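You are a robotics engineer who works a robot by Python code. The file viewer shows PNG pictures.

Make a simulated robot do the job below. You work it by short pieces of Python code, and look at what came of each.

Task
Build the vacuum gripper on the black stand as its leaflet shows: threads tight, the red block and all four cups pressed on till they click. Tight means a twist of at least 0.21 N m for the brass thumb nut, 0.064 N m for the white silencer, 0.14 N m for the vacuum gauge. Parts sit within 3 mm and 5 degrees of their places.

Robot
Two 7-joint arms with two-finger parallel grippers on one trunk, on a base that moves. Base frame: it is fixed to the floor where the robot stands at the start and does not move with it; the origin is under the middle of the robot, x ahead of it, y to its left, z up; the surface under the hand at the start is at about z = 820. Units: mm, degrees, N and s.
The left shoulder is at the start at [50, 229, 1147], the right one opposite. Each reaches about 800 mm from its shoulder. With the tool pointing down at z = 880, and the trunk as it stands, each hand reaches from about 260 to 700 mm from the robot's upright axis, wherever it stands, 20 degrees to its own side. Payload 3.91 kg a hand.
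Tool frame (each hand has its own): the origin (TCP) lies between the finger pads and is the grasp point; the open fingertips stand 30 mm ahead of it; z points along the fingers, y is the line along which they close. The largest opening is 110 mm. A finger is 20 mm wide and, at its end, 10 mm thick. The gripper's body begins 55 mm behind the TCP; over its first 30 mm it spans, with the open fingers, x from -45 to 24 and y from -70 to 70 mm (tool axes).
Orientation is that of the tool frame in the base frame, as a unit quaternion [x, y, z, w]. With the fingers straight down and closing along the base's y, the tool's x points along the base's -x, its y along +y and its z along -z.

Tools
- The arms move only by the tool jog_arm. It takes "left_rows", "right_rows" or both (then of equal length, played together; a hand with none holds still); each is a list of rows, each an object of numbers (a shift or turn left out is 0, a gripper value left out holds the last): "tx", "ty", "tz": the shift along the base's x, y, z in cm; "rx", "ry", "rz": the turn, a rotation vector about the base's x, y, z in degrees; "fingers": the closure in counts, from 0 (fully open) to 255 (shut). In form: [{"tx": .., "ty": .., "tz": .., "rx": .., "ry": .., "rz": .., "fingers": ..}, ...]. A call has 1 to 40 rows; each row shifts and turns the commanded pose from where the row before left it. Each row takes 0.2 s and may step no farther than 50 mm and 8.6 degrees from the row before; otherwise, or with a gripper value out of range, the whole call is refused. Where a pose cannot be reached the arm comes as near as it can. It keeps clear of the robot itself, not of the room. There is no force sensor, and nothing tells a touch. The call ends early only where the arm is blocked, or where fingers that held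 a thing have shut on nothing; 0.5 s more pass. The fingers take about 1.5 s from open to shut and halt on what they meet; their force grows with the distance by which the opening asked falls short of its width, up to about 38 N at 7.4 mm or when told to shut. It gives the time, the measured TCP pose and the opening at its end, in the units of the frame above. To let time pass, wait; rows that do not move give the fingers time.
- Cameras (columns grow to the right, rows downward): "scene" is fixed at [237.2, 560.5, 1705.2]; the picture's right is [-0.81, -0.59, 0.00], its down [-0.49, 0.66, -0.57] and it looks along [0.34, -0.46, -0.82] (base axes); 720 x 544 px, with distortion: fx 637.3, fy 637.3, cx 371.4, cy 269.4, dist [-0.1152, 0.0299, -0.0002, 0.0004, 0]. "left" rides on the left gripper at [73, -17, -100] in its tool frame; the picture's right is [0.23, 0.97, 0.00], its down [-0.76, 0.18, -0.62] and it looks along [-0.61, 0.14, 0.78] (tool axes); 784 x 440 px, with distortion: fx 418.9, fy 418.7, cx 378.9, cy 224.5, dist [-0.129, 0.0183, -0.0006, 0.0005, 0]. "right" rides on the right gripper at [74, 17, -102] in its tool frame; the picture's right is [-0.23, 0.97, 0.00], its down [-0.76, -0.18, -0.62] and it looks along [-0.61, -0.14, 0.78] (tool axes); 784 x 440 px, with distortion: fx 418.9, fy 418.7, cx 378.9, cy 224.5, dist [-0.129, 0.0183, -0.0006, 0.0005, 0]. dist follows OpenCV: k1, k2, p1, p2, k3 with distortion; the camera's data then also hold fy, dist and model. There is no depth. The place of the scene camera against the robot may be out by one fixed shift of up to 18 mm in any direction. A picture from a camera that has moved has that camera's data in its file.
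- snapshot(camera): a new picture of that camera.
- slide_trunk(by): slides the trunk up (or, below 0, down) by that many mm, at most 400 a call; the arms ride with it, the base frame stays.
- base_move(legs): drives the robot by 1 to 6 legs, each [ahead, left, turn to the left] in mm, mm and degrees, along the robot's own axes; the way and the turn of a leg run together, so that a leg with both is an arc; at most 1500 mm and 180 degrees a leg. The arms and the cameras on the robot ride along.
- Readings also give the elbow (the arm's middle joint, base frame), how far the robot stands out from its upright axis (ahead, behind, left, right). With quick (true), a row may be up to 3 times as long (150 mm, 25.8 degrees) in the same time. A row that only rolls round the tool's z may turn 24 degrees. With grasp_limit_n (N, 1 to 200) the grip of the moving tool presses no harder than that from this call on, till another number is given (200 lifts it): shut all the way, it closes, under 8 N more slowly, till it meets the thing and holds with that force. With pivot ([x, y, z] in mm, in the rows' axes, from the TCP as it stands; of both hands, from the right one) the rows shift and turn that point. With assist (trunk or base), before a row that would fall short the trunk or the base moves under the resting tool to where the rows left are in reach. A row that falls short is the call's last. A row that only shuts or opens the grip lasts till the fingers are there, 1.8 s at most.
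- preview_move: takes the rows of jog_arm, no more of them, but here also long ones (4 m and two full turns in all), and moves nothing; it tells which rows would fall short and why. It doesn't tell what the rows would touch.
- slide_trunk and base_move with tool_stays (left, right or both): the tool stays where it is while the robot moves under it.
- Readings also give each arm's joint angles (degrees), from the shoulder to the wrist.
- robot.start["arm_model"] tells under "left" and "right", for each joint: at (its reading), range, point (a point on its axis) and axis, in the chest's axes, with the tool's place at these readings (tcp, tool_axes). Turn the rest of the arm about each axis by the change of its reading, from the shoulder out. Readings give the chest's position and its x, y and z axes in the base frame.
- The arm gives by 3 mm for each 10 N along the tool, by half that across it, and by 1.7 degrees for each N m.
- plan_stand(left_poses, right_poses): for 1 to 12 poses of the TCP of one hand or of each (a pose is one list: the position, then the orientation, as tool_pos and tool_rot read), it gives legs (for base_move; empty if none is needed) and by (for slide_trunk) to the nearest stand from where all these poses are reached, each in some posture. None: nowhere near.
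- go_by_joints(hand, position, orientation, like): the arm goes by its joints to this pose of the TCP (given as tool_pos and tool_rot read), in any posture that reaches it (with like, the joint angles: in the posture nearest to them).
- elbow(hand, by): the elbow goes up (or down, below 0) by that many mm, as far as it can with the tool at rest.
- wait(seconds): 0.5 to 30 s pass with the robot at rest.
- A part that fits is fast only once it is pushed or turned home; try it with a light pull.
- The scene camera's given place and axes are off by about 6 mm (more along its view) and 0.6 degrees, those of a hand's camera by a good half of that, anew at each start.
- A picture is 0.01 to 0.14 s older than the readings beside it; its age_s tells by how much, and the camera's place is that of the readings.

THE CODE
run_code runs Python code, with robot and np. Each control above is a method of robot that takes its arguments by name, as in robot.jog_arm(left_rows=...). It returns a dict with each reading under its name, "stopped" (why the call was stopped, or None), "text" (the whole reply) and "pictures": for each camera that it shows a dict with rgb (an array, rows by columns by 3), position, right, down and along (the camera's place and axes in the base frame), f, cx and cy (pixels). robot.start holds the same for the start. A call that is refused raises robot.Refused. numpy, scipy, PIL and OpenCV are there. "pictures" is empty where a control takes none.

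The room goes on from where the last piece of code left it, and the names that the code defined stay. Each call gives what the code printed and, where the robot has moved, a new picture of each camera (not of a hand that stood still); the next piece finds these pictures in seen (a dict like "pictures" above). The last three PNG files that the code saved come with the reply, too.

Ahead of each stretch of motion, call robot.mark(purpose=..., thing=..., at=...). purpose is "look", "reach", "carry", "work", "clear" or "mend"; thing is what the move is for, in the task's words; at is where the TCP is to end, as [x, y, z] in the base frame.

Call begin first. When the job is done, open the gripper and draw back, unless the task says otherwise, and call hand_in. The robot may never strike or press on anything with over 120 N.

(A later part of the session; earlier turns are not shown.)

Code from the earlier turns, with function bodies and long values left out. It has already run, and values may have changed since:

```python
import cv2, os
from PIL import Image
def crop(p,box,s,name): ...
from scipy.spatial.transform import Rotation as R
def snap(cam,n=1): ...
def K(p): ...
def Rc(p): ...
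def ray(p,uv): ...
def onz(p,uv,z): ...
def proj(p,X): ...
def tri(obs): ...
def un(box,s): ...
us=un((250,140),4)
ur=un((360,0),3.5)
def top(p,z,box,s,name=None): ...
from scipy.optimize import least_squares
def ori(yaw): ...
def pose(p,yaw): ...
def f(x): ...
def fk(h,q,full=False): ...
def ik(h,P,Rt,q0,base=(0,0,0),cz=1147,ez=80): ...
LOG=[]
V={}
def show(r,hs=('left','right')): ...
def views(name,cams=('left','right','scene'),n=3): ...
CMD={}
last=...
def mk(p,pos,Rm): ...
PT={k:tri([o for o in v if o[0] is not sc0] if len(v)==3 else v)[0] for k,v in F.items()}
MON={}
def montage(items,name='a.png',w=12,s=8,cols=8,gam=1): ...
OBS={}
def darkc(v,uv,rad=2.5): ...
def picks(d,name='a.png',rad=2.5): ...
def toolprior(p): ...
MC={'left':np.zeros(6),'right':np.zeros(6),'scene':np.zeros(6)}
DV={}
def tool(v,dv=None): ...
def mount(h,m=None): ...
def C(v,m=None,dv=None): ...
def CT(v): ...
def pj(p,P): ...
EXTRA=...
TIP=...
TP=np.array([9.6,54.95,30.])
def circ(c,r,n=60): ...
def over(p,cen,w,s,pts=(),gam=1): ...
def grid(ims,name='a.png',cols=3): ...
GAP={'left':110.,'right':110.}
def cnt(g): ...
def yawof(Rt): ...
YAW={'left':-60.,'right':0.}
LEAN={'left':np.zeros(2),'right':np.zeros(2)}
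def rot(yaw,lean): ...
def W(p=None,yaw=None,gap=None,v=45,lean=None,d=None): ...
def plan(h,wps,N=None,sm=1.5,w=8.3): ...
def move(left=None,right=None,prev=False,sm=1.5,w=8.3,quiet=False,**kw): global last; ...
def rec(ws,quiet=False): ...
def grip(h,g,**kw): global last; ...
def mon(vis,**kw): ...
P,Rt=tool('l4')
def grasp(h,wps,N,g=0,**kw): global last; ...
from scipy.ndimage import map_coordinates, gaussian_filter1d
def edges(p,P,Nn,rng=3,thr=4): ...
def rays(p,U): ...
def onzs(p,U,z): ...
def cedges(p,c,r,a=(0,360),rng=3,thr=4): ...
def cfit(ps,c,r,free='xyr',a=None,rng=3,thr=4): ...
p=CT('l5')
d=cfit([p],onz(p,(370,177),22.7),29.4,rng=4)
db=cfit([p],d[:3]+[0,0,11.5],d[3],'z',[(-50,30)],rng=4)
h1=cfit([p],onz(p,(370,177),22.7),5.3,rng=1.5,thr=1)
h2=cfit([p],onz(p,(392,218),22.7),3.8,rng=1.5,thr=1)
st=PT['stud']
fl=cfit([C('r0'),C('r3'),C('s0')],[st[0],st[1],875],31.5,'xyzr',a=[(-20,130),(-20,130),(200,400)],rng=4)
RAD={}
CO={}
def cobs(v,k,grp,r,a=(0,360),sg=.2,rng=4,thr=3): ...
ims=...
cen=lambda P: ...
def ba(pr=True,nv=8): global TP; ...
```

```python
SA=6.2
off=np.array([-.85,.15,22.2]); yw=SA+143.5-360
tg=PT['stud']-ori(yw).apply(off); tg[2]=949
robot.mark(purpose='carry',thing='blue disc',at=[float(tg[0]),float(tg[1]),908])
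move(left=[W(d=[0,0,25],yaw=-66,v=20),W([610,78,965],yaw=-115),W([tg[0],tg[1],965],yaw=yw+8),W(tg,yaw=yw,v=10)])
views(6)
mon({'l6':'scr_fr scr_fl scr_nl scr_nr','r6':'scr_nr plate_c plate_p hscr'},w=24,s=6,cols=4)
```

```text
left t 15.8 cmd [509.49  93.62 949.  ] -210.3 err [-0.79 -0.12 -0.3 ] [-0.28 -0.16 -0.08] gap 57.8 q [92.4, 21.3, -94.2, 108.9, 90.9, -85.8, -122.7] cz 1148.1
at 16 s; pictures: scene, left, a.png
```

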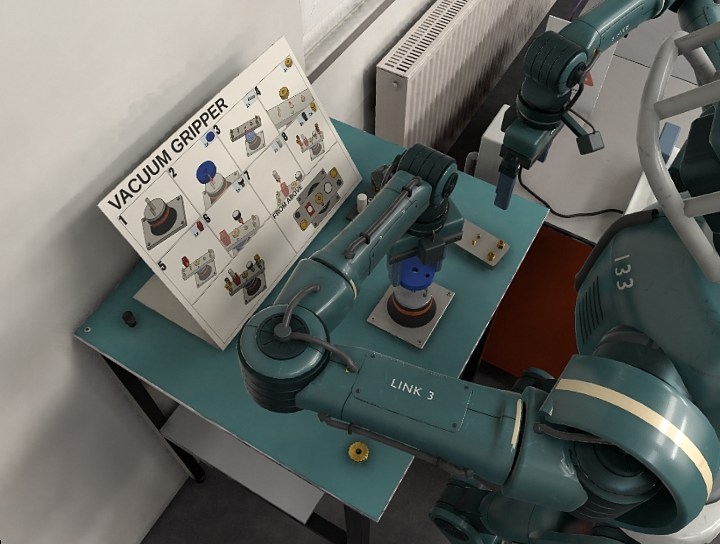

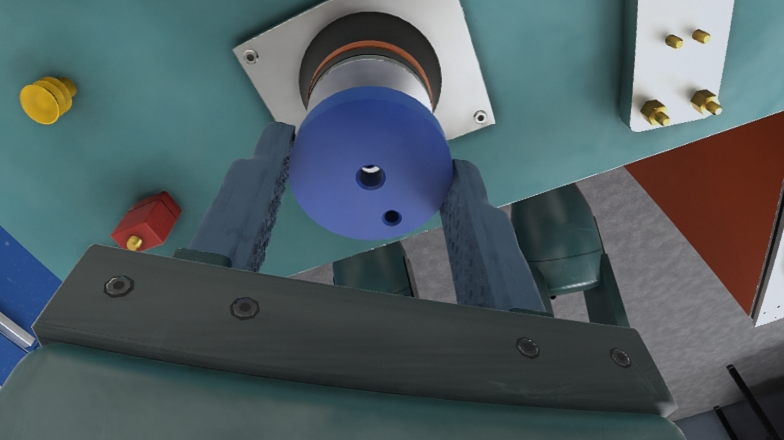

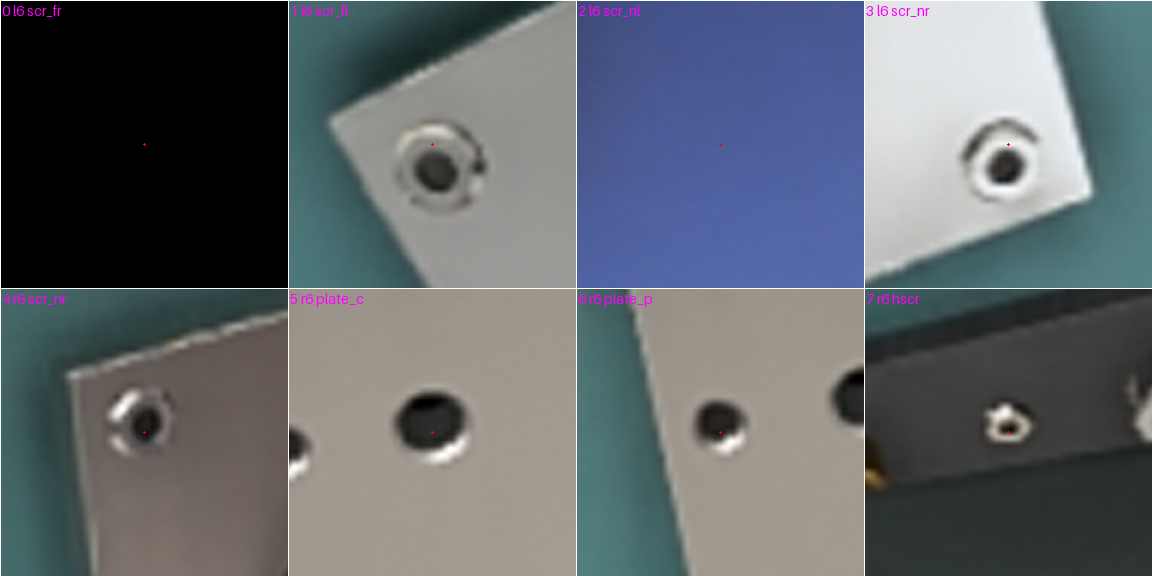

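```python
picks({1:(437,172),3:(1005,166)},rad=5)
picks({4:(146,424),5:(433,428),6:(720,428),7:(1008,426)},rad=3.2)
i1=cobs('l6','y1',None,12,rng=5,sg=.5)
ba(['stud','flange','blue2_c'],3)
p=CT('l6'); d=cfit([p],off,29.5,'xyz'); h2=cfit([p],onz(p,(392,218),d[2]),3.8,rng=1.5,thr=1)
P,Rt=tool('l6'); dc=P+Rt.apply(d[:3]); dp=P+Rt.apply(h2[:3]); print(dc,dp,np.degrees(np.arctan2(*(dc-dp)[[1,0]])))
d2=cfit([C('r6')],dc,29.5,'xy',a=[(120,220)]); d3=cfit([C('s6')],dc,29.5,'xy',a=[(100,220)])
grid([over(C('l6'),PT['flange'],100,2.5,[circ(PT['flange'],29.5),circ(dc,29.5),circ(PT['stud'],4,20)]),over(C('r6'),PT['stud'],100,2.5,[circ(PT['flange'],29.5),circ(dc,29.5),circ(dc-[0,0,12],29.5)]),over(C('s6'),PT['stud'],50,5,[circ(PT['flange'],29.5),circ(dc,29.5),circ(dc-[0,0,12],29.5)])])
```

```text
circle [565.07 272.57 844.73  12.06] n [90] med 0.05
chi2 55.1 dof 139 [ 9.65 55.22 30.12] {'blue': 29.57, 'fl': 29.5}
left [ 5.21  0.99 -6.71 -0.4   0.11 -0.09] [0.44 0.3  0.74 0.08 0.09 0.07]
right [ 0.35  1.75 -0.29  0.03  0.15 -0.01] [0.43 0.32 0.75 0.08 0.1  0.07]
l4 [ 0.05 -0.18  0.28 -0.02  0.03  0.06] [642.5   73.08 852.77] ('tool-cmd', array([0.4 , 0.74, 0.27]), array([-0.21,  0.03,  0.02]))
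l6 [ 0.93 -0.2  -0.21 -0.01 -0.01 -0.01] [510.41  92.65 948.87] ('tool-cmd', array([ 0.92, -0.97, -0.13]), array([-0.26, -0.13,  0.08]))
r6 [ 0.52 -0.06 -0.03  0.   -0.01 -0.02] [ 448.62  -93.89 1030.43] ('tool-cmd', array([-1.38,  1.11,  0.43]), array([ 0.04,  0.04, -0.03]))
stud [507.93  94.19 909.84] [0.35 0.31 1.06]
flange [507.91  94.14 874.25] [0.35 0.31 0.86]
blue2_c [641.51  71.75 829.75] [0.45 0.41 0.93]
circle [-0.32  0.07 21.38 29.5 ] n [85] med 0.05
circle [-16.52  12.05  21.38   3.81] n [87] med 0.07
[510.15  92.66 927.49] [490.12  90.46 927.46] 6.259534882795066
circle [510.32  92.53 927.49  29.5 ] n [20] med 0.05
circle [510.03  92.17 927.49  29.5 ] n [27] med 0.17
at 16 s; pictures: a.png
```

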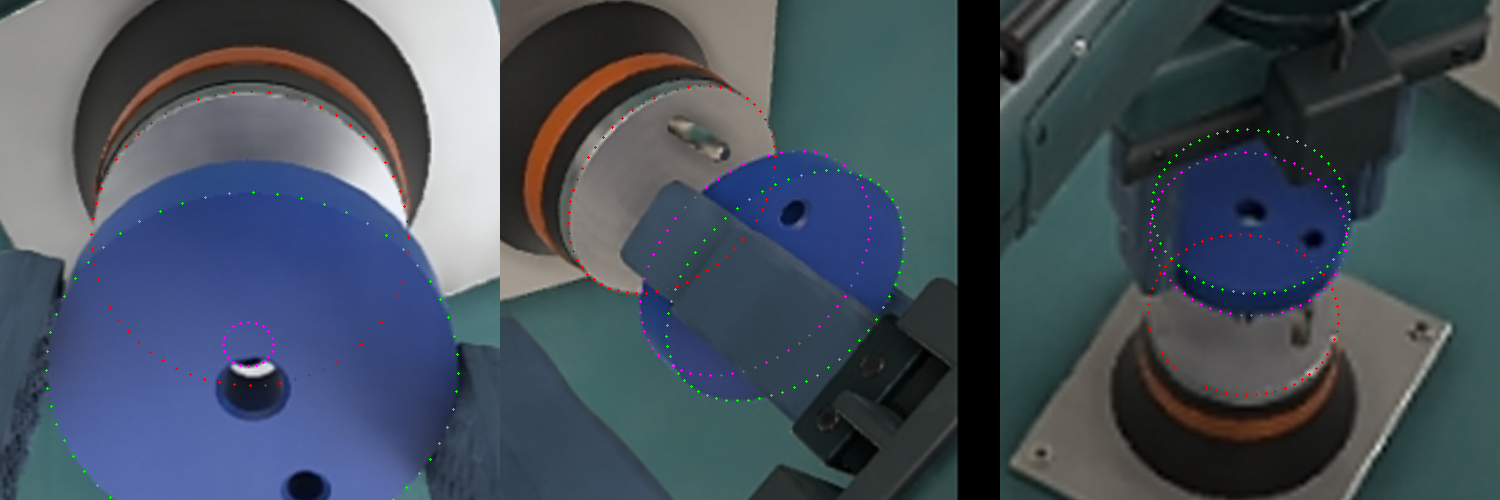

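```python
def auto(v,ks,rad=None):
    for k in ks:
        p=C(v); dist=(PT[k]-p['position'])@p['along']; r_=max(2.5,2.6*p['f']/dist) if rad is None else rad
        u=pj(p,PT[k]); g=cv2.GaussianBlur(p['rgb'].astype('f4').mean(2),(0,0),r_/2.5); w=int(r_*1.2); x,y=np.round(u).astype(int)
        sub=g[max(y-w,0):y+w+1,x-w:x+w+1]; j,i=np.unravel_index(sub.argmin(),sub.shape)
        u2=darkc(v,np.array([x-w+i,max(y-w,0)+j],float),r_); OBS[v,k]=(u2,.25); print(v,k,u2-u)
def loc(v):
    ks=[k for (a,k) in OBS if a==v]
    f=lambda d:np.r_[np.concatenate([(pj(C(v,None,d),PT[k])-OBS[v,k][0])/OBS[v,k][1] for k in ks]),d/([.6]*3+[.06]*3)]
    r=least_squares(f,np.zeros(6),loss='soft_l1',f_scale=2); DV[v]=r.x; print(v,'d',r.x,'res',r.fun[:-6],'tool-cmd',tool(v)[0]-V[v]['cmd'][0],np.degrees((tool(v)[1]*V[v]['cmd'][1].inv()).as_rotvec()))
off=d[:3].copy()
move(left=[W(d=[-2.2,1.5,-4],v=6)],sm=.5)
views(7); auto('l7',['scr_fl','scr_nr']); loc('l7'); auto('r7',['scr_nr','hscr']); loc('r7')
P,Rt=tool('l7'); dc=P+Rt.apply(off); print(dc)
d2=cfit([C('r7')],dc,29.5,'xy',a=[(120,220)]); d3=cfit([C('s7')],dc,29.5,'xy',a=[(100,220)])
```

```text
left t 16.5 cmd [507.29  95.12 945.  ] -210.3 err [-0.69 -0.22 -0.2 ] [-0.45 -0.35  0.17] gap 57.8 q [92.0, 21.7, -94.5, 109.5, 90.3, -85.5, -122.4] cz 1148.1
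l7 scr_fl [0.99 1.04]
l7 scr_nr [0.65 0.96]
l7 d [ 0.62  0.25 -0.06  0.01 -0.01 -0.  ] res [-0.14 -0.09 -0.02 -0.07] tool-cmd [ 1.43 -0.38 -0.19] [-0.36 -0.28  0.17]
r7 scr_nr [ 0.09 -0.97]
r7 hscr [3.06 1.87]
r7 d [ 0.18  0.09 -1.    0.02  0.12 -0.42] res [ 1.76  1.25 -4.82 -4.65] tool-cmd [-1.78  1.26 -0.59] [ 0.05  0.19 -0.44]
[508.51  94.72 923.42]
circle [509.25  93.47 923.42  29.5 ] n [20] med 0.08
circle [508.42  94.17 923.42  29.5 ] n [26] med 0.21
at 16 s; pictures: scene, left
```

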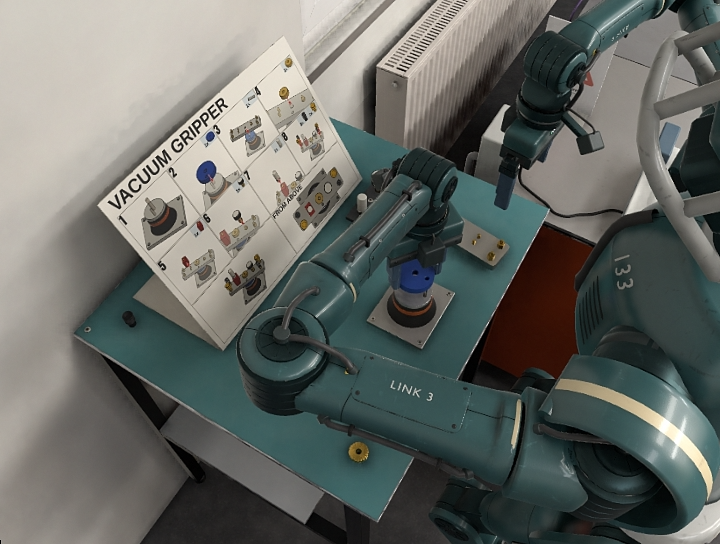

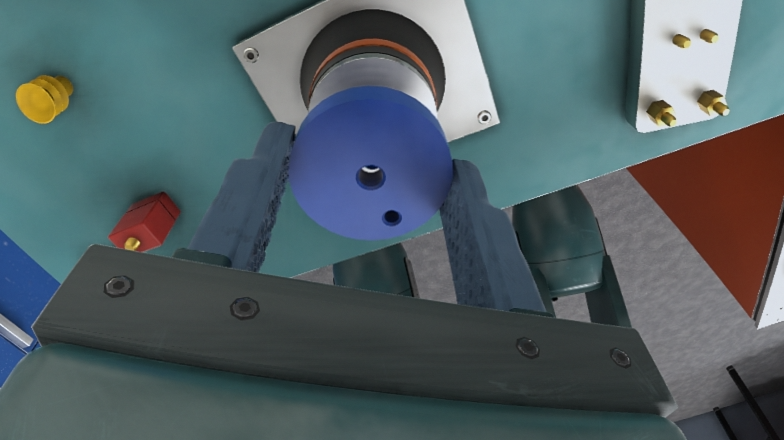

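```python
del OBS['r7','hscr'],OBS['r7','scr_nr']
def inhand():
    views('x',('left',),1); p=CT('lx'); return cfit([p],off,29.5,'xyz')[:3]-off
move(left=[W(d=[-.5,-.4,-1],v=3,lean=[.15,.1]),W(d=[0,0,-8],v=5)],sm=.5)
e=inhand(); print(e)
if np.abs(e).max()<.8 and LOG[-1][3][2]<2:
    move(left=[W(d=[0,0,-13],v=6)],sm=.5); e=inhand(); print(e)
    if np.abs(e).max()<.8 and LOG[-1][3][2]<2:
        move(left=[W(d=[0,0,-15.2],v=7)],sm=1); e=inhand(); print(e)
views(8)
```

```text
left t 17.3 cmd [506.79  94.72 936.  ] -210.3 err [-1.09 -0.02 -0.7 ] [-0.54 -0.23  0.17] gap 57.8 q [91.1, 21.6, -95.2, 109.4, 89.2, -84.8, -122.3] cz 1148.1
circle [-0.3   0.08 21.33 29.5 ] n [84] med 0.07
[ 0.02  0.01 -0.04]
left t 18.2 cmd [506.79  94.72 923.  ] -210.3 err [-0.09  0.28 -0.5 ] [-0.54 -0.23  0.17] gap 57.8 q [89.7, 21.4, -96.2, 109.2, 87.6, -83.8, -122.2] cz 1148.1
circle [-0.29  0.05 21.34 29.5 ] n [75] med 0.07
[ 0.03 -0.02 -0.04]
left t 19.3 cmd [506.79  94.72 907.8 ] -210.3 err [0.71 0.28 0.6 ] [-0.23  0.04  0.03] gap 57.8 q [88.3, 21.1, -97.3, 108.4, 86.1, -83.0, -122.5] cz 1148.1
circle [-0.31  0.04 21.33 29.5 ] n [73] med 0.09
[ 0.01 -0.02 -0.05]
at 19 s; pictures: scene, left
```

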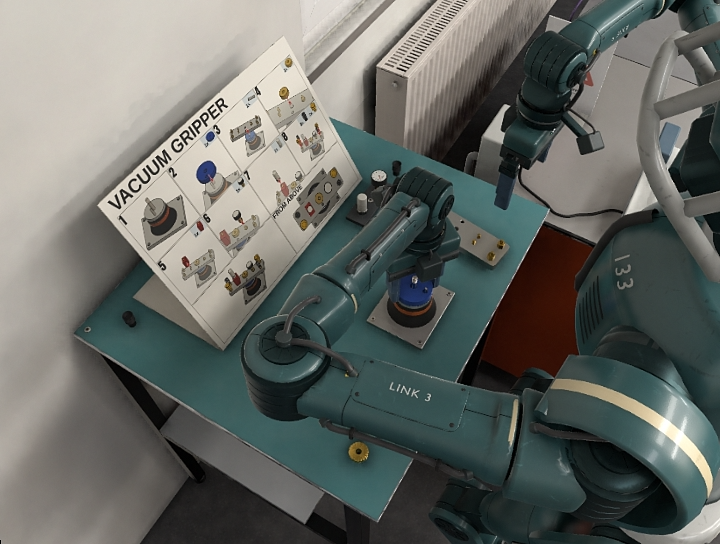

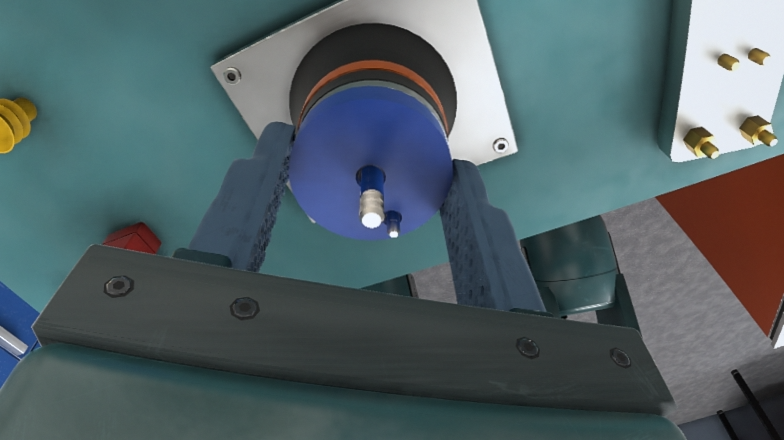

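```python
auto('l8',['scr_fl','scr_nr']); 
loc('l8'); i1=cobs('l8','stud',None,3.3,rng=2,sg=.5)
ba(['stud','flange','plate_c','plate_p'],3)
def rz(a): return R.from_euler('z',a,degrees=True)
def seg(a,b,n=30): return np.linspace(np.array(a,float),np.array(b,float),n)
def rfit(ps,x,free,sides,rng=3,thr=3,m=8):
    # x: cx,cy,z,ang,L/2,W/2 ; sides per view: 0:+L 1:+W 2:-L 3:-W
    x=np.array(x,float)
    for it in range(3):
        E=[]
        for p,ss in zip(ps,sides):
            for s in ss:
                L,Wd=x[4],x[5]; a,b_,n=[([L,-Wd+m,0],[L,Wd-m,0],[1,0,0]),([-L+m,Wd,0],[L-m,Wd,0],[0,1,0]),([-L,-Wd+m,0],[-L,Wd-m,0],[-1,0,0]),([-L+m,-Wd,0],[L-m,-Wd,0],[0,-1,0])][s]
                e=edges(p,x[:3]+rz(x[3]).apply(seg(a,b_,20+30*(s%2))),rz(x[3]).apply(n),rng if it==0 else 1.5,thr)
                if len(e): E.append((p,e,np.array(n),s))
        def f(y):
            z=x.copy();z[free]=y
            return np.concatenate([(onzs(p,e,z[2])-z[:3])@rz(z[3]).apply(n)-z[4+s%2] for p,e,n,s in E])
        o=least_squares(f,x[free],loss='cauchy',f_scale=.25);x[free]=o.x
    print('rect',x,[len(e[1]) for e in E],np.median(np.abs(o.fun)).round(2));return x
def rect(x,dz=0):
    L,Wd=x[4],x[5];c=[[L,Wd,dz],[-L,Wd,dz],[-L,-Wd,dz],[L,-Wd,dz],[L,Wd,dz]]
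    return x[:3]+rz(x[3]).apply(np.vstack([seg(a,b_,int(np.linalg.norm(np.subtract(a,b_))/3)) for a,b_ in zip(c,c[1:])]))
pl=rfit([C('r3')],[534,-81,832,-2.1,96,28],[0,1,3,4,5],[[0,1,2,3]],rng=5)
pl=rfit([C('r3'),C('r0'),C('l0'),C('l6'),C('l8')],pl,[0,1,2,3,4,5],[[0,1,2,3],[0,1,2,3],[0,1,2,3],[1,2,3],[1,2]],rng=2)
Image.fromarray(np.hstack([top(C(v),pl[2],(pl[0]-110,pl[0]+110,pl[1]-45,pl[1]+45),4) for v in('r3','l8','l0','s1')])).save('a.png')
```

```text
l8 scr_fl [0.26 1.88]
l8 scr_nr [-0.64  1.76]
l8 d [ 0.85 -0.38  0.05  0.   -0.01  0.02] res [-0.22  0.15  0.3  -0.38] tool-cmd [ 1.73 -0.02  0.46] [-0.16  0.06  0.15]
circle [507.71  94.31 909.84   3.98] n [67] med 0.12
chi2 57.4 dof 149 [ 9.67 55.36 30.12] {'blue': 29.58, 'fl': 29.49}
left [ 5.41  0.95 -7.06 -0.39  0.12 -0.09] [0.4  0.26 0.67 0.06 0.09 0.07]
right [ 0.53  1.8  -0.63  0.03  0.16 -0.01] [0.41 0.31 0.69 0.08 0.09 0.07]
r6 [ 0.5  -0.06 -0.02  0.   -0.01 -0.02] [ 448.6   -93.89 1030.44] ('tool-cmd', array([-1.4 ,  1.11,  0.44]), array([ 0.04,  0.04, -0.03]))
l7 [ 0.19  0.33 -0.06  0.01 -0.   -0.01] [508.29  94.82 944.81] ('tool-cmd', array([ 1.  , -0.3 , -0.19]), array([-0.36, -0.27,  0.17]))
l8 [ 0.4  -0.31  0.04  0.01 -0.01  0.02] [508.07  94.78 908.24] ('tool-cmd', array([1.28, 0.05, 0.44]), array([-0.15,  0.07,  0.15]))
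stud [507.67  94.23 910.42] [0.26 0.26 0.75]
flange [507.66  94.18 874.61] [0.25 0.25 0.77]
plate_c [533.49 -80.65 831.9 ] [0.47 0.39 1.01]
plate_p [ 532.76 -100.76  831.9 ] [0.48 0.42 1.01]
rect [533.28 -80.92 832.    -2.25  96.07  28.14] [19, 50, 20, 50] 0.07
rect [532.85 -80.89 832.83  -2.21  95.85  28.03] [20, 50, 20, 50, 20, 50, 20, 50, 20, 50, 20, 48, 20, 20, 16, 21, 18] 0.15
at 19 s; pictures: a.png
```

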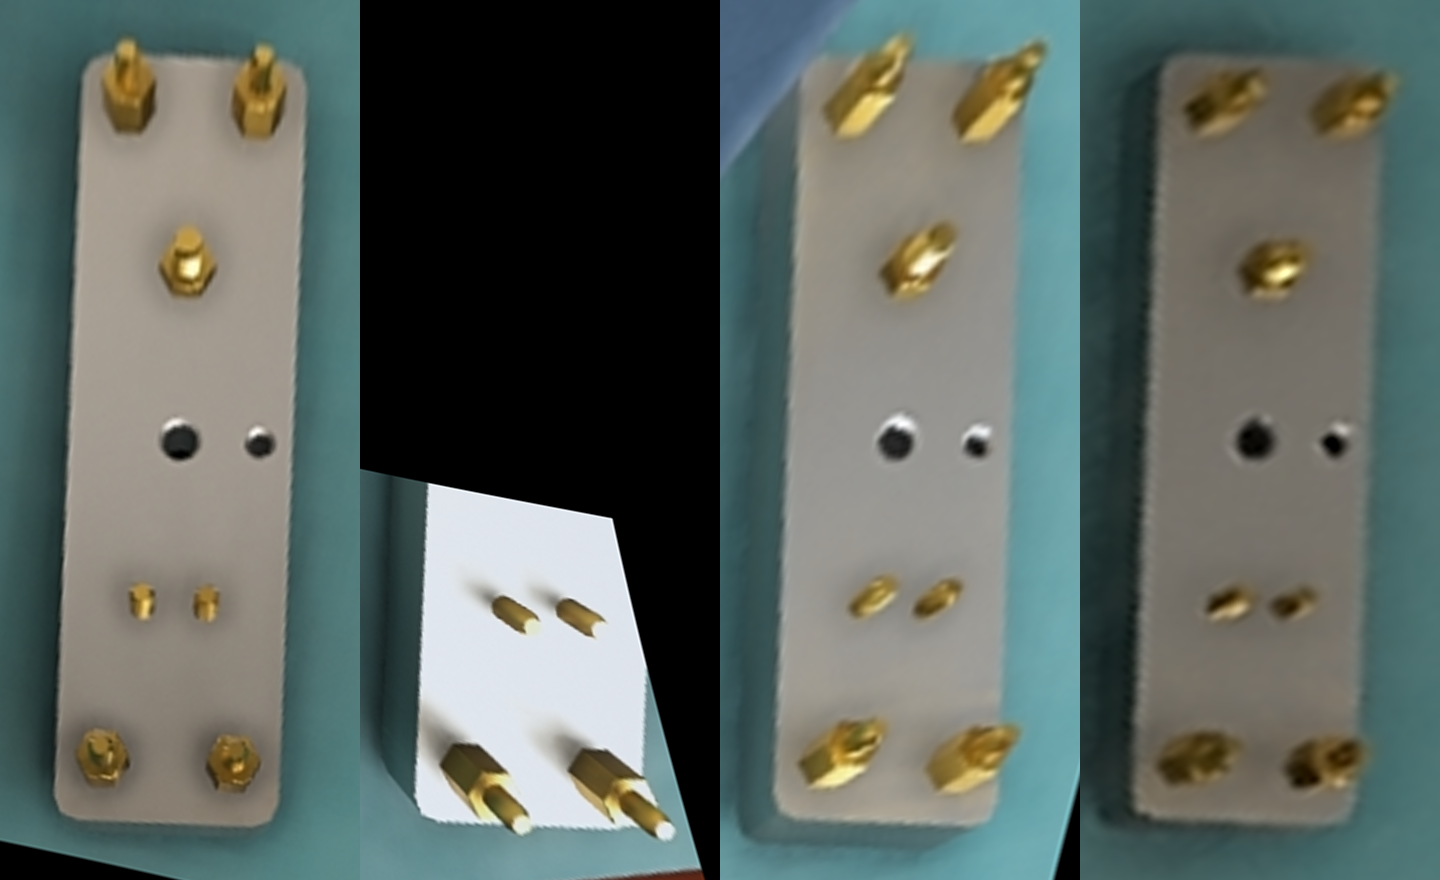

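```python
def release(h,g,wps,other=None,**kw):
    global last
    GAP[h]=g; ws={h:wps}; o='right' if h=='left' else 'left'
    if other: ws[o]=other
    N=max(len(plan(a,x,**kw)[0]) for a,x in ws.items()); pl_={a:plan(a,x,N,**kw) for a,x in ws.items()}
    args={a+'_rows':[dict(fingers=cnt(g)) if a==h else dict(tx=0.)]+pl_[a][0] for a in ws}
    t=robot.preview_move(**args)['text']; assert 'fall short' not in t,t
    last=robot.jog_arm(**args)
    for a in ws:
        s=pl_[a][1]; CMD[a]=[s[:3].copy(),rot(s[3],s[4:6])]; YAW[a]=s[3]; LEAN[a]=s[4:6].copy(); GAP[a]=s[6]
    rec(ws)
robot.mark(purpose='clear',thing='blue disc',at=[485,190,975])
release('left',74,[W(d=[0,0,50],v=30,yaw=-205),W([485,190,975],yaw=-175)])
CMD['right'][0]+=[-1.2,.9,.2]
robot.mark(purpose='reach',thing='grey plate',at=[533,-81,851])
move(left=[W([440,320,960],yaw=-110,gap=60)],right=[W([533,-80.9,910],yaw=-2.2,gap=76),W([533,-80.9,875],v=20)])
views(9)
```

```text
left t 21.5 cmd [485. 190. 975.] -175.0 err [0.7 2.1 0. ] [-0.37 -0.34 -0.19] gap 73.6 q [95.5, 40.9, -92.4, 123.8, 93.9, -88.5, -92.4] cz 1148.4
left t 23.9 cmd [440. 320. 960.] -110.0 err [-1.   0.8 -1.2] [-0.11 -0.35 -0.04] gap 59.9 q [95.8, 71.3, -96.1, 137.1, 90.6, -88.2, -44.2] cz 1148.8
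right t 23.9 cmd [533.  -80.9 875. ] -2.2 err [-0.4 -0.3  0.2] [ 0.11 -0.12  0.02] gap 76.1 q [95.9, 40.1, -113.1, 112.8, -93.5, 70.4, -105.5] cz 1148.8
at 24 s; pictures: scene, right, left
```

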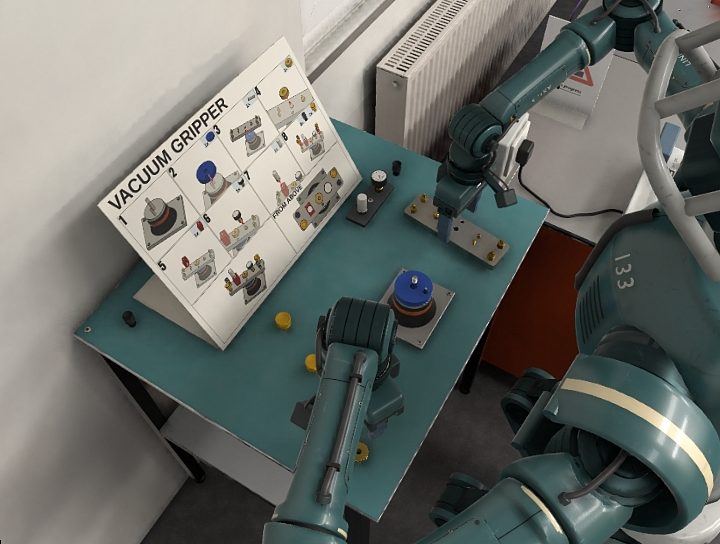

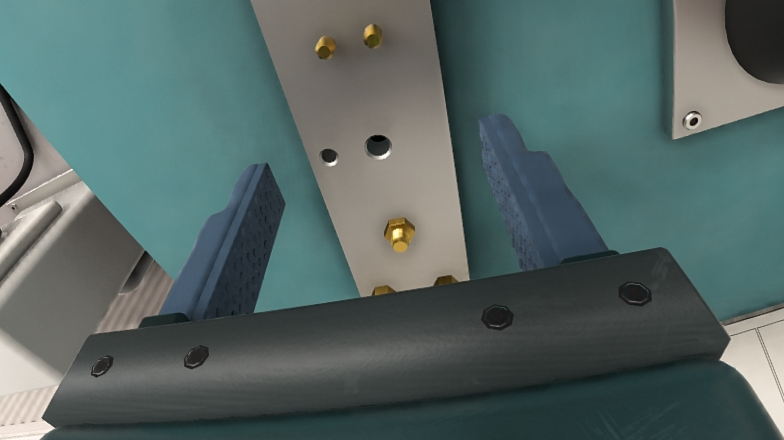

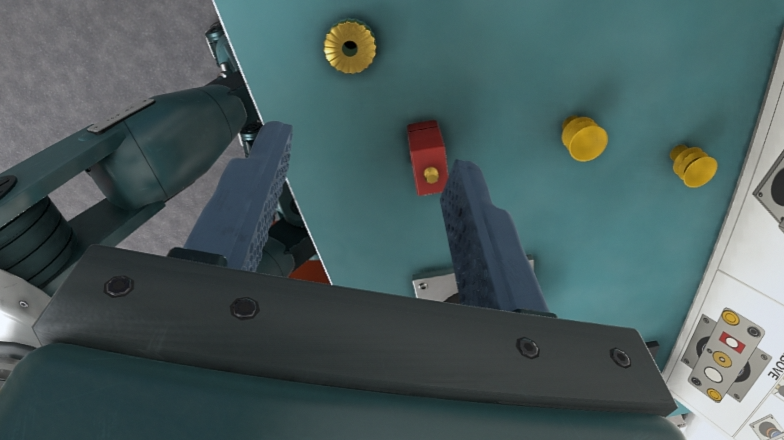

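```python
auto('r9',['scr_fr']); loc('r9')
ims=[cobs('r9','plate_c',None,5.4,rng=2.5,sg=.3),cobs('r9','plate_p',None,3.8,rng=2.5,sg=.3)]
for k in list(OBS):
    if k[1] in('plate_c','plate_p') and k[0]!='r9': OBS[k]=(OBS[k][0],.8)
ims+=[cobs('l9','y1','y',12,rng=5,sg=.3),cobs('l9','y2','y',12,rng=5,sg=.3),cobs('l6','y1','y',12,rng=2,sg=.3),cobs('l9','nut',None,15,rng=4,sg=.6)]
grid(ims)
ba(['stud','flange','plate_c','plate_p','nut','y1','y2'],2)
pl9=rfit([C('r9')],pl,[1,3,5],[[1,3]],m=40)
```

```text
r9 scr_fr [-1.84 -0.07]
r9 d [-0.03  0.55  0.35  0.01 -0.    0.  ] res [0.16 0.02] tool-cmd [-0.15 -0.59 -0.07] [ 0.16 -0.08  0.07]
circle [533.58 -80.67 831.9    5.42] n [87] med 0.05
circle [ 532.69 -100.72  831.9     3.93] n [79] med 0.04
circle [566.62 270.93 845.87  12.14] n [85] med 0.06
circle [651.67 241.78 845.86  12.14] n [88] med 0.06
circle [566.38 272.03 845.87  12.04] n [90] med 0.05
circle [431.03 338.98 835.02  13.73] n [90] med 0.18
chi2 61.1 dof 164 [ 9.68 55.41 30.13] {'blue': 29.59, 'fl': 29.5, 'y': 12.07}
left [ 5.47  0.98 -7.12 -0.37  0.11 -0.1 ] [0.39 0.25 0.65 0.06 0.08 0.06]
right [ 0.63  1.86 -0.77  0.05  0.15 -0.  ] [0.38 0.3  0.68 0.08 0.09 0.07]
l9 [ 0.06  0.33 -0.45  0.01  0.02  0.03] [440.29 320.6  959.36] ('tool-cmd', array([ 0.29,  0.6 , -0.64]), array([-0.11, -0.36, -0.01]))
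r9 [ 0.    0.4   0.31  0.01 -0.    0.  ] [532.88 -81.63 874.89] ('tool-cmd', array([-0.12, -0.73, -0.11]), array([ 0.16, -0.08,  0.07]))
stud [507.66  94.14 910.5 ] [0.24 0.24 0.72]
flange [507.64  94.09 874.69] [0.23 0.24 0.75]
plate_c [533.51 -80.78 832.04] [0.53 0.36 1.13]
plate_p [ 532.64 -100.84  832.03] [0.54 0.44 1.13]
nut [430.91 338.98 833.58] [0.45 0.46 1.22]
y1 [566.28 271.87 846.15] [0.31 0.35 0.77]
y2 [650.91 243.   846.15] [0.44 0.38 0.77]
rect [532.85 -80.63 832.83  -2.29  95.85  27.94] [46, 50] 0.04
at 24 s; pictures: a.png
```

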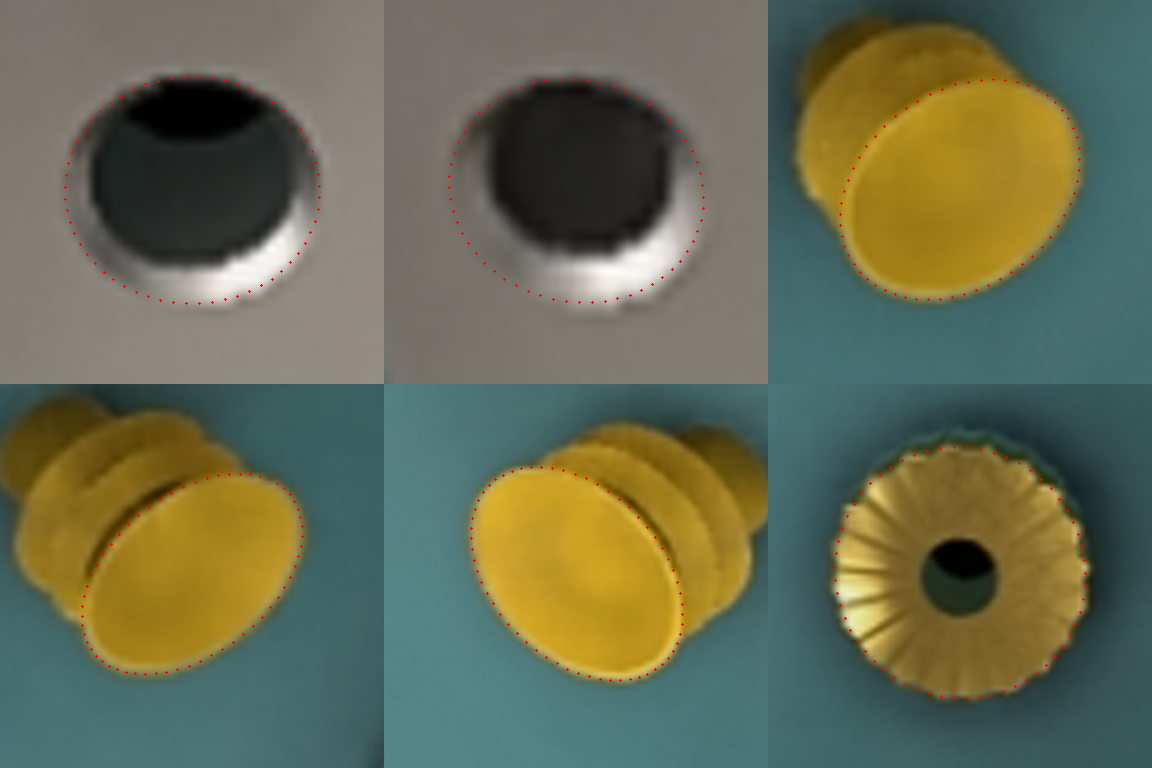

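```python
grasp('right',[W([533.2,-80.1,851.5],yaw=-2.35,v=12)],200,sm=1)
views(10,('right',))
p=CT('r10')
ph=rfit([p],[0,0,18.8,0,96,28],[1,2,3],[[1,3]],m=40)
h1=cfit([p],[0,0,ph[2]],5.4,rng=3);h2=cfit([p],[0,-20,ph[2]],3.9,rng=3)
grid([over(p,h1[:3],150,2.5,[rect(ph),circ(h1[:3],h1[3],20),circ(h2[:3],h2[3],20)])],cols=1)
```

```text
right t 25.9 cmd [533.2 -80.1 851.5] -2.35 err [-0.8  0.6  0. ] [ 0.23 -0.    0.06] gap 55.9 q [92.9, 39.0, -114.2, 111.3, -96.2, 68.4, -104.6] cz 1148.8
rect [ 0.   -0.13 18.26 -0.13 96.   28.  ] [48, 50] 0.03
circle [-0.11  0.08 18.26  4.48] n [84] med 0.08
circle [ -0.23 -19.65  18.26   3.  ] n [86] med 0.05
at 26 s; pictures: scene, right, a.png
```

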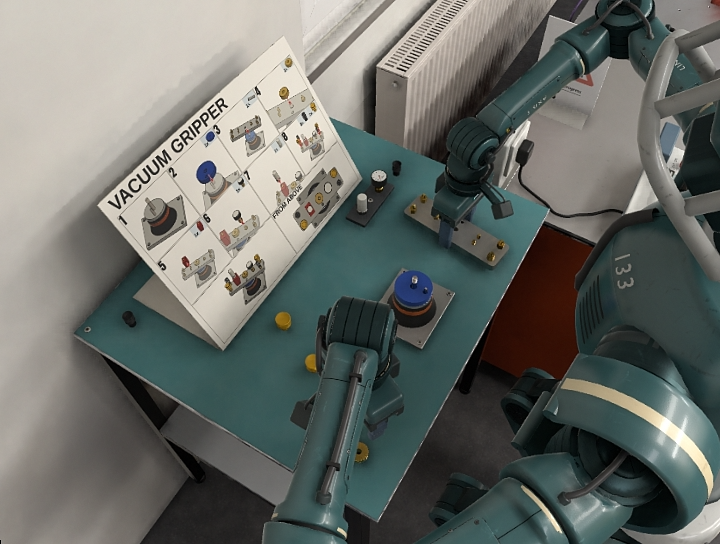

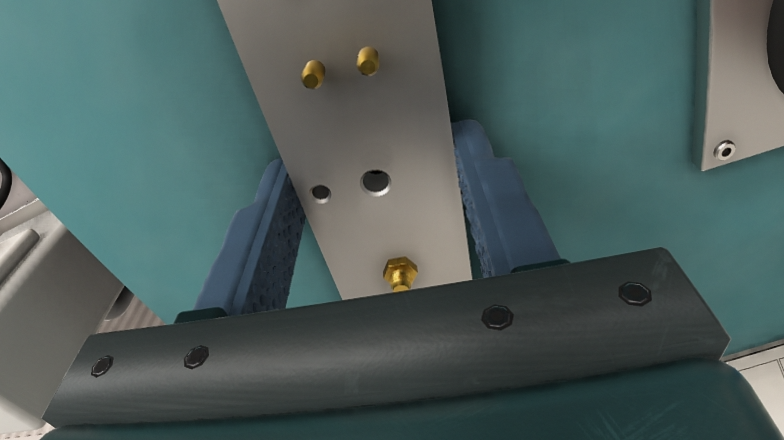

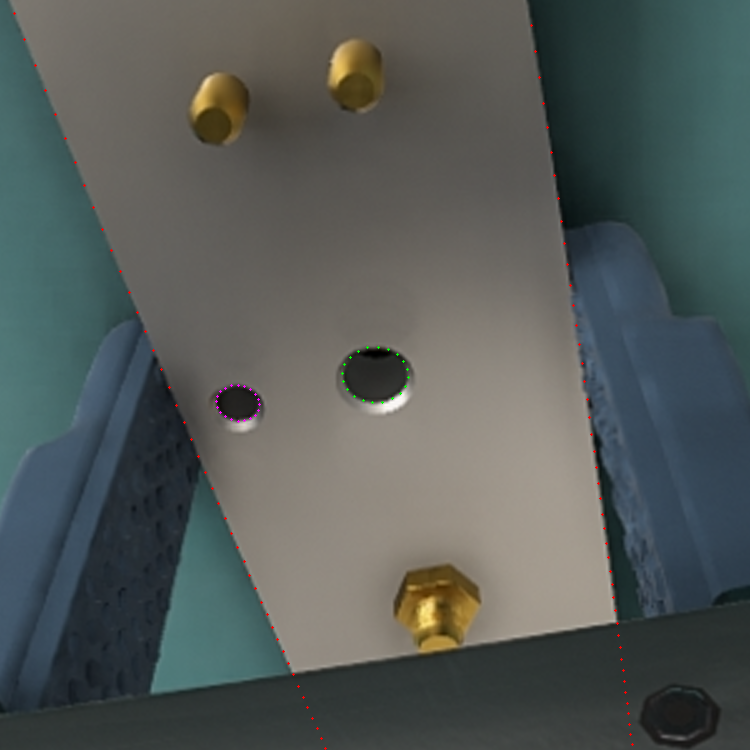

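```python
h1=cfit([p],[-.7,0,ph[2]+1],4.5,rng=1.5); off=np.array([h1[0],ph[1],ph[2]])
yw=SA-90-.1
tg=PT['stud']-ori(yw).apply(off); tg[2]=947.5; tg[1]+=.5
robot.mark(purpose='carry',thing='grey plate',at=[float(tg[0]),float(tg[1]),919])
move(right=[W(d=[0,0,25],yaw=-5,v=18),W([528,-50,962],yaw=-35),W([tg[0],tg[1],962],yaw=yw+4),W(tg,yaw=yw,v=10)],left=[W([433,336,945],yaw=-20)])
views(11)
mon({'r11':'scr_fr scr_fl scr_nl scr_nr y1 hscr gauge'},w=24,s=6,cols=4)
```

```text
circle [-0.73 -0.08 19.26  4.51] n [85] med 0.08
left t 29.7 cmd [433. 336. 945.] -20.0 err [-1.2  0.4 -0.8] [ 0.14  0.2  -0.04] gap 59.9 q [94.8, 75.1, -98.2, 138.0, 88.3, -87.0, 42.7] cz 1146.7
right t 29.7 cmd [507.71  95.38 947.5 ] -83.9 err [-0.51 -0.18 -1.5 ] [ 0.23  0.26 -0.1 ] gap 55.9 q [103.8, 10.0, -106.1, 101.9, -78.8, 74.0, -7.8] cz 1146.7
at 30 s; pictures: scene, right, left, a.png
```

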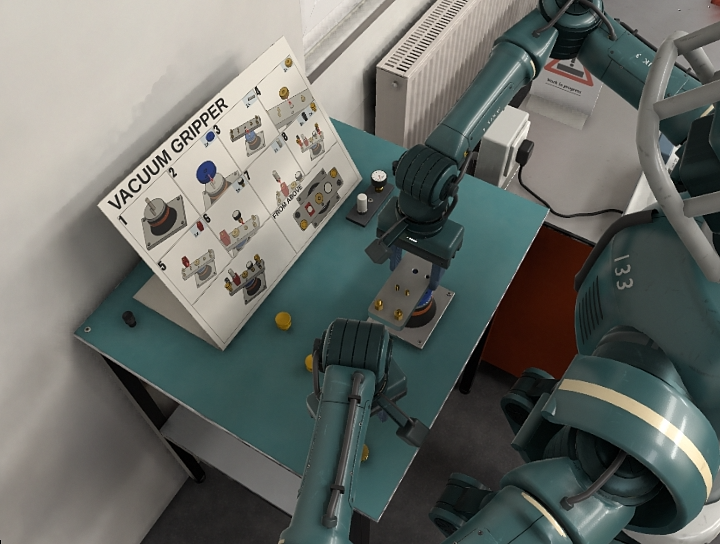

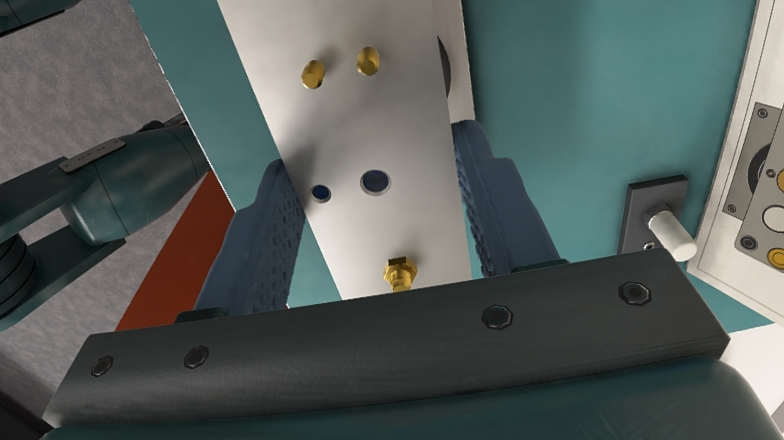

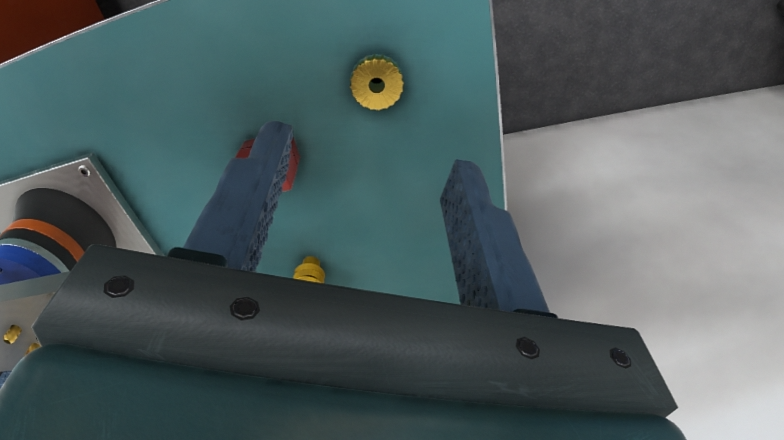

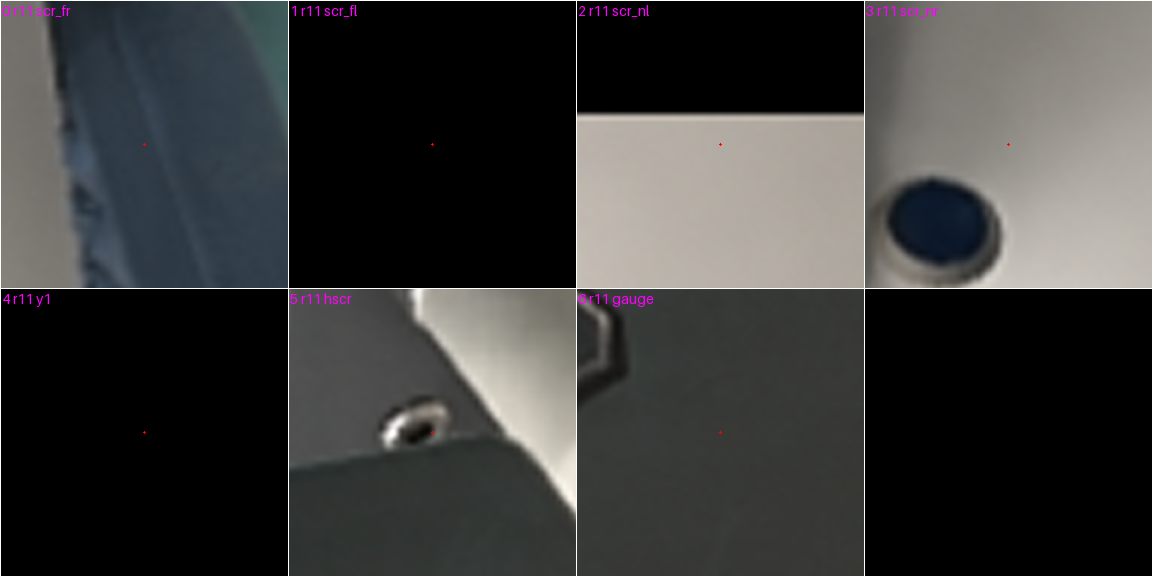

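```python
picks({5:(415,432)},rad=3)
auto('l11',['scr_nl']); i=cobs('l11','nut',None,13.8,rng=4,sg=.6)
PT['sil']=tri([(C('s0'),us(447,226)),(C('r0'),ur(463,826)),(C('r1'),(421,159)),(C('r11'),(686,251))])[0]
PT['lfr']=tri([(C('s0'),(362,179)),(C('r1'),(374,185)),(C('r11'),(686,270))])[0]
PT['lps']=tri([(C('r1'),(784-1127/3.2,300-378/3.2)),(C('r11'),(748,243))])[0]
PT['lps2']=tri([(C('r1'),(784-937/3.2,300-431/3.2)),(C('r11'),(762,113))])[0]
PT['lps']=tri([(C('r1'),(784-1127/3.2,300-378/3.2)),(C('r11'),(731,209))])[0]
mon({'r11':'sil lfr lps lps2','r1':'sil lfr lps lps2','r0':'sil lps lps2','s0':'sil lfr lps lps2','l1':'sil lfr lps'},w=16,s=8,cols=6)
P,Rt=tool('r11'); dc=P+Rt.apply(off); print(P,dc)
x=rfit([C('s11')],[dc[0],dc[1],dc[2],-83.9,96,28],[0,1,3],[[1,2,3]],rng=2)
h=cfit([C('s11')],dc-[0,0,1],4.5,'xy',rng=2)
grid([over(C('s11'),dc,70,5,[rect(x),circ(h[:3],4.5,12)]),over(C('l11'),(40,290),70,5,[rect(x),rect(x,-14),circ(PT['flange'],29.5)])],'b.png',2)
```

```text
l11 scr_nl [ 1.41 -0.75]
circle [430.7  339.08 833.58  13.84] n [90] med 0.17
[507.27  95.28 946.41] [507.15  94.61 928.15]
rect [508.42  93.84 928.15 -83.76  96.    28.  ] [37, 20, 42] 0.18
circle [508.56  94.27 927.15   4.5 ] n [90] med 0.34
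at 30 s; pictures: a.png, b.png
```

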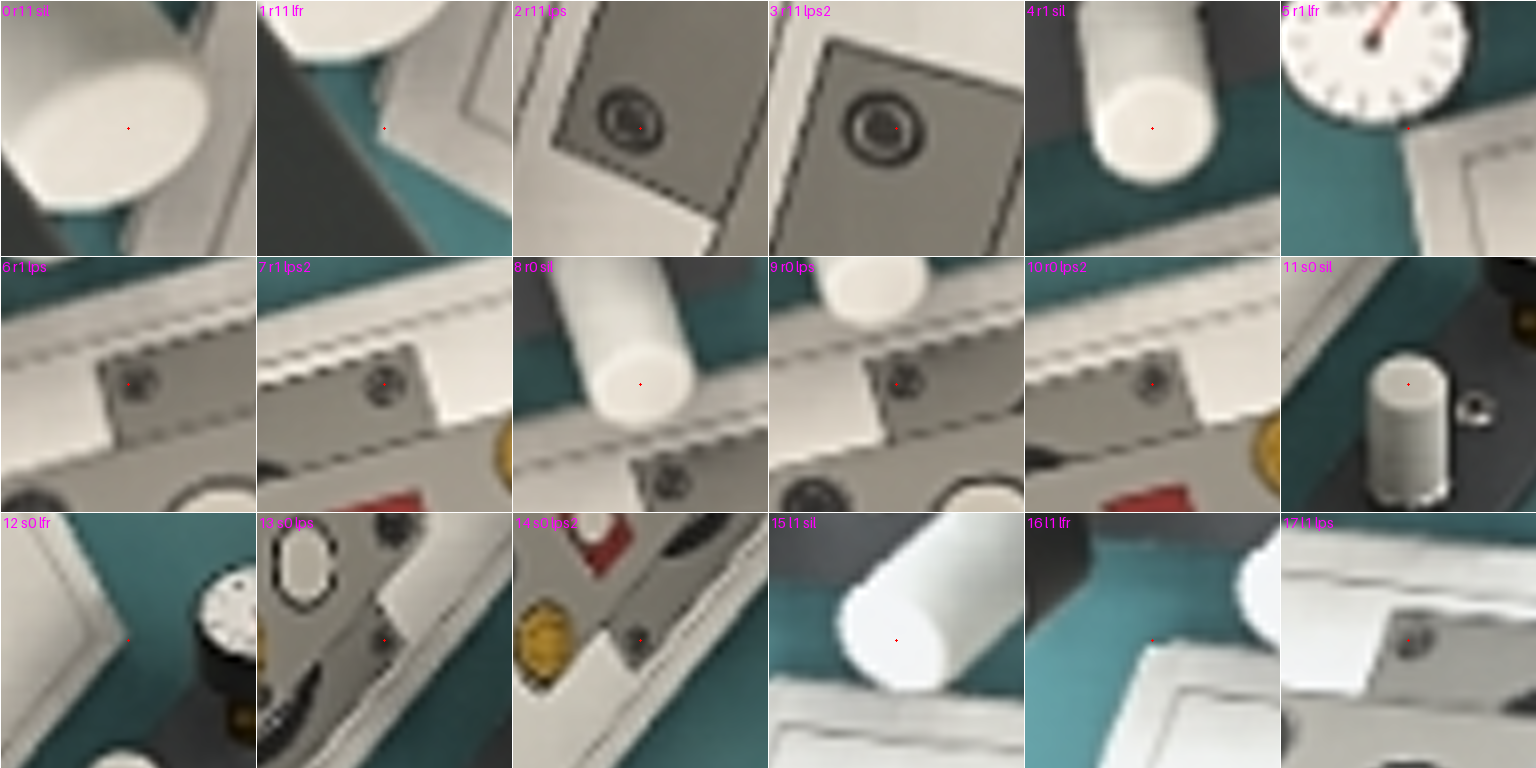

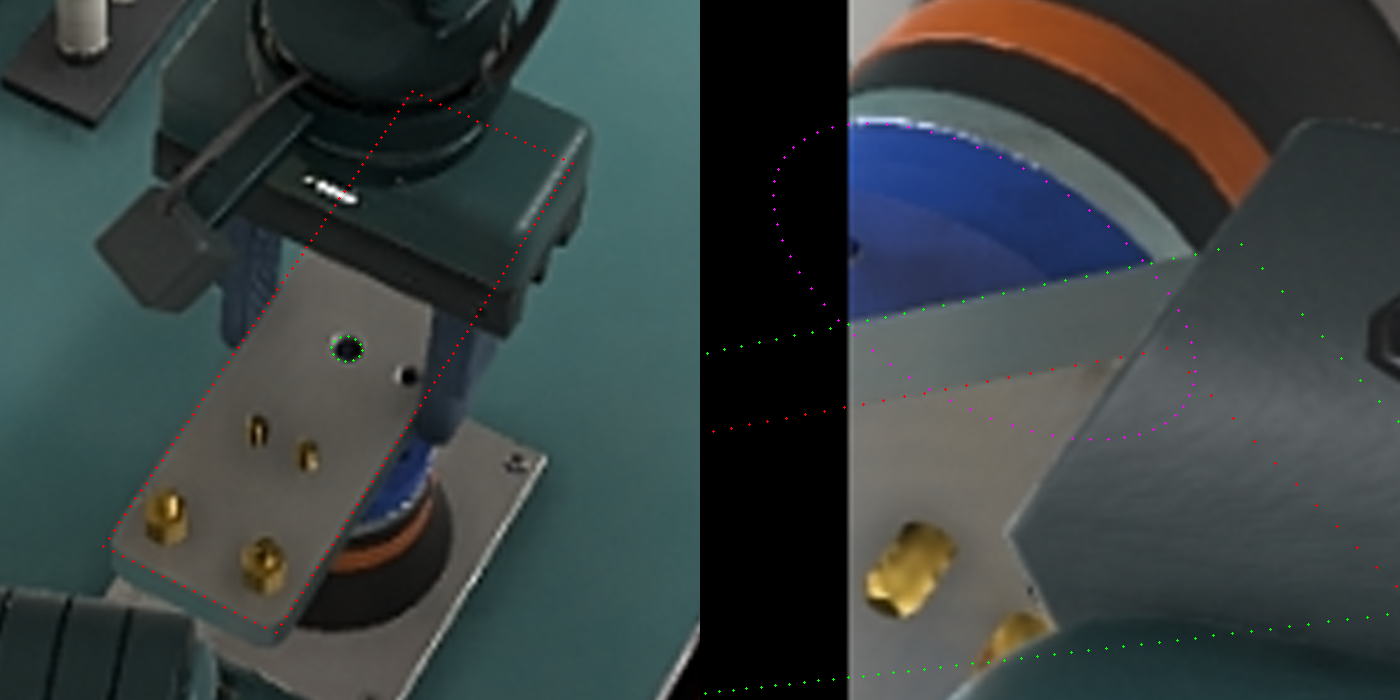

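```python
picks({0:(110,136,.7),1:(378,139),2:(631,121,.25),3:(883,130,.25),4:(1155,129),5:(1401,128),6:(137,383,.3),7:(385,385,.3),8:(641,385),9:(905,381,.3),10:(1154,380,.3),11:(1409,380),12:(127,634),13:(384,641),14:(640,642),15:(893,639),16:(1149,645),17:(1413,640,.3)})
ba(['stud','flange','nut','sil','hscr'],2)
P,Rt=tool('r11'); dc=P+Rt.apply(off); print(P,dc)
x=rfit([C('s11')],[dc[0],dc[1],dc[2],-83.9,96,28],[0,1,3],[[1,2,3]],rng=2)
```

```text
chi2 78.3 dof 194 [ 9.69 55.46 30.13] {'blue': 29.58, 'fl': 29.5, 'y': 12.07}
left [ 5.6   1.06 -7.24 -0.35  0.09 -0.08] [0.38 0.24 0.65 0.06 0.08 0.06]
right [ 0.74  1.81 -0.87  0.03  0.13 -0.02] [0.37 0.29 0.67 0.07 0.08 0.07]
l11 [-0.04 -0.22  0.65 -0.02 -0.   -0.01] [432.64 335.74 944.77] ('tool-cmd', array([-0.36, -0.26, -0.23]), array([ 0.04,  0.15, -0.13]))
r11 [ 0.9   0.04  0.12 -0.01 -0.01  0.03] [508.17  95.32 946.53] ('tool-cmd', array([ 0.46, -0.06, -0.97]), array([ 0.23,  0.21, -0.07]))
stud [507.56  94.2  910.55] [0.22 0.23 0.71]
flange [507.55  94.16 874.75] [0.22 0.23 0.73]
nut [430.9  338.89 833.58] [0.41 0.39 1.13]
sil [690.04 -16.92 866.82] [0.63 0.5  0.98]
hscr [693.53 -46.56 828.91] [0.48 0.38 0.86]
[508.17  95.32 946.53] [508.05  94.65 928.27]
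rect [508.35  93.92 928.27 -83.77  96.    28.  ] [37, 20, 42] 0.16
at 30 s; pictures: none, as the robot has not moved
```

```python
def inhand():
    views('x',('right',),1); p=CT('rx'); x=rfit([p],ph,[1,2,3],[[1,3]],m=40); return x[:4]-ph[:4]
print(inhand())
move(right=[W(d=[-.6,-.15,-3],v=4),W(d=[0,0,-8],v=5)],sm=.5)
e=inhand(); print(e)
if np.abs(e).max()<.8 and LOG[-1][3][2]<1.5:
    move(right=[W(d=[0,0,-17],v=6)],sm=1); e=inhand(); print(e)
views(12)
```

```text
rect [ 0.   -0.12 18.13 -0.14 96.   28.  ] [44, 50] 0.04
[ 0.    0.01 -0.13 -0.01]
right t 30.6 cmd [507.11  95.23 936.5 ] -83.9 err [ 0.49 -0.73  0.6 ] [ 0.23  0.26 -0.1 ] gap 55.9 q [102.8, 9.7, -107.0, 101.7, -79.9, 73.1, -7.5] cz 1146.7
rect [ 0.   -0.12 18.13 -0.15 96.   28.  ] [44, 49] 0.04
[ 0.    0.01 -0.13 -0.01]
right t 31.8 cmd [507.11  95.23 919.5 ] -83.9 err [1.39 0.27 0.9 ] [ 0.07  0.25 -0.1 ] gap 55.9 q [101.2, 9.2, -108.4, 101.4, -81.9, 71.7, -6.9] cz 1146.7
rect [ 0.   -0.13 18.14 -0.15 96.   28.  ] [48, 50] 0.04
[ 0.    0.   -0.12 -0.01]
at 32 s; pictures: scene, right
```

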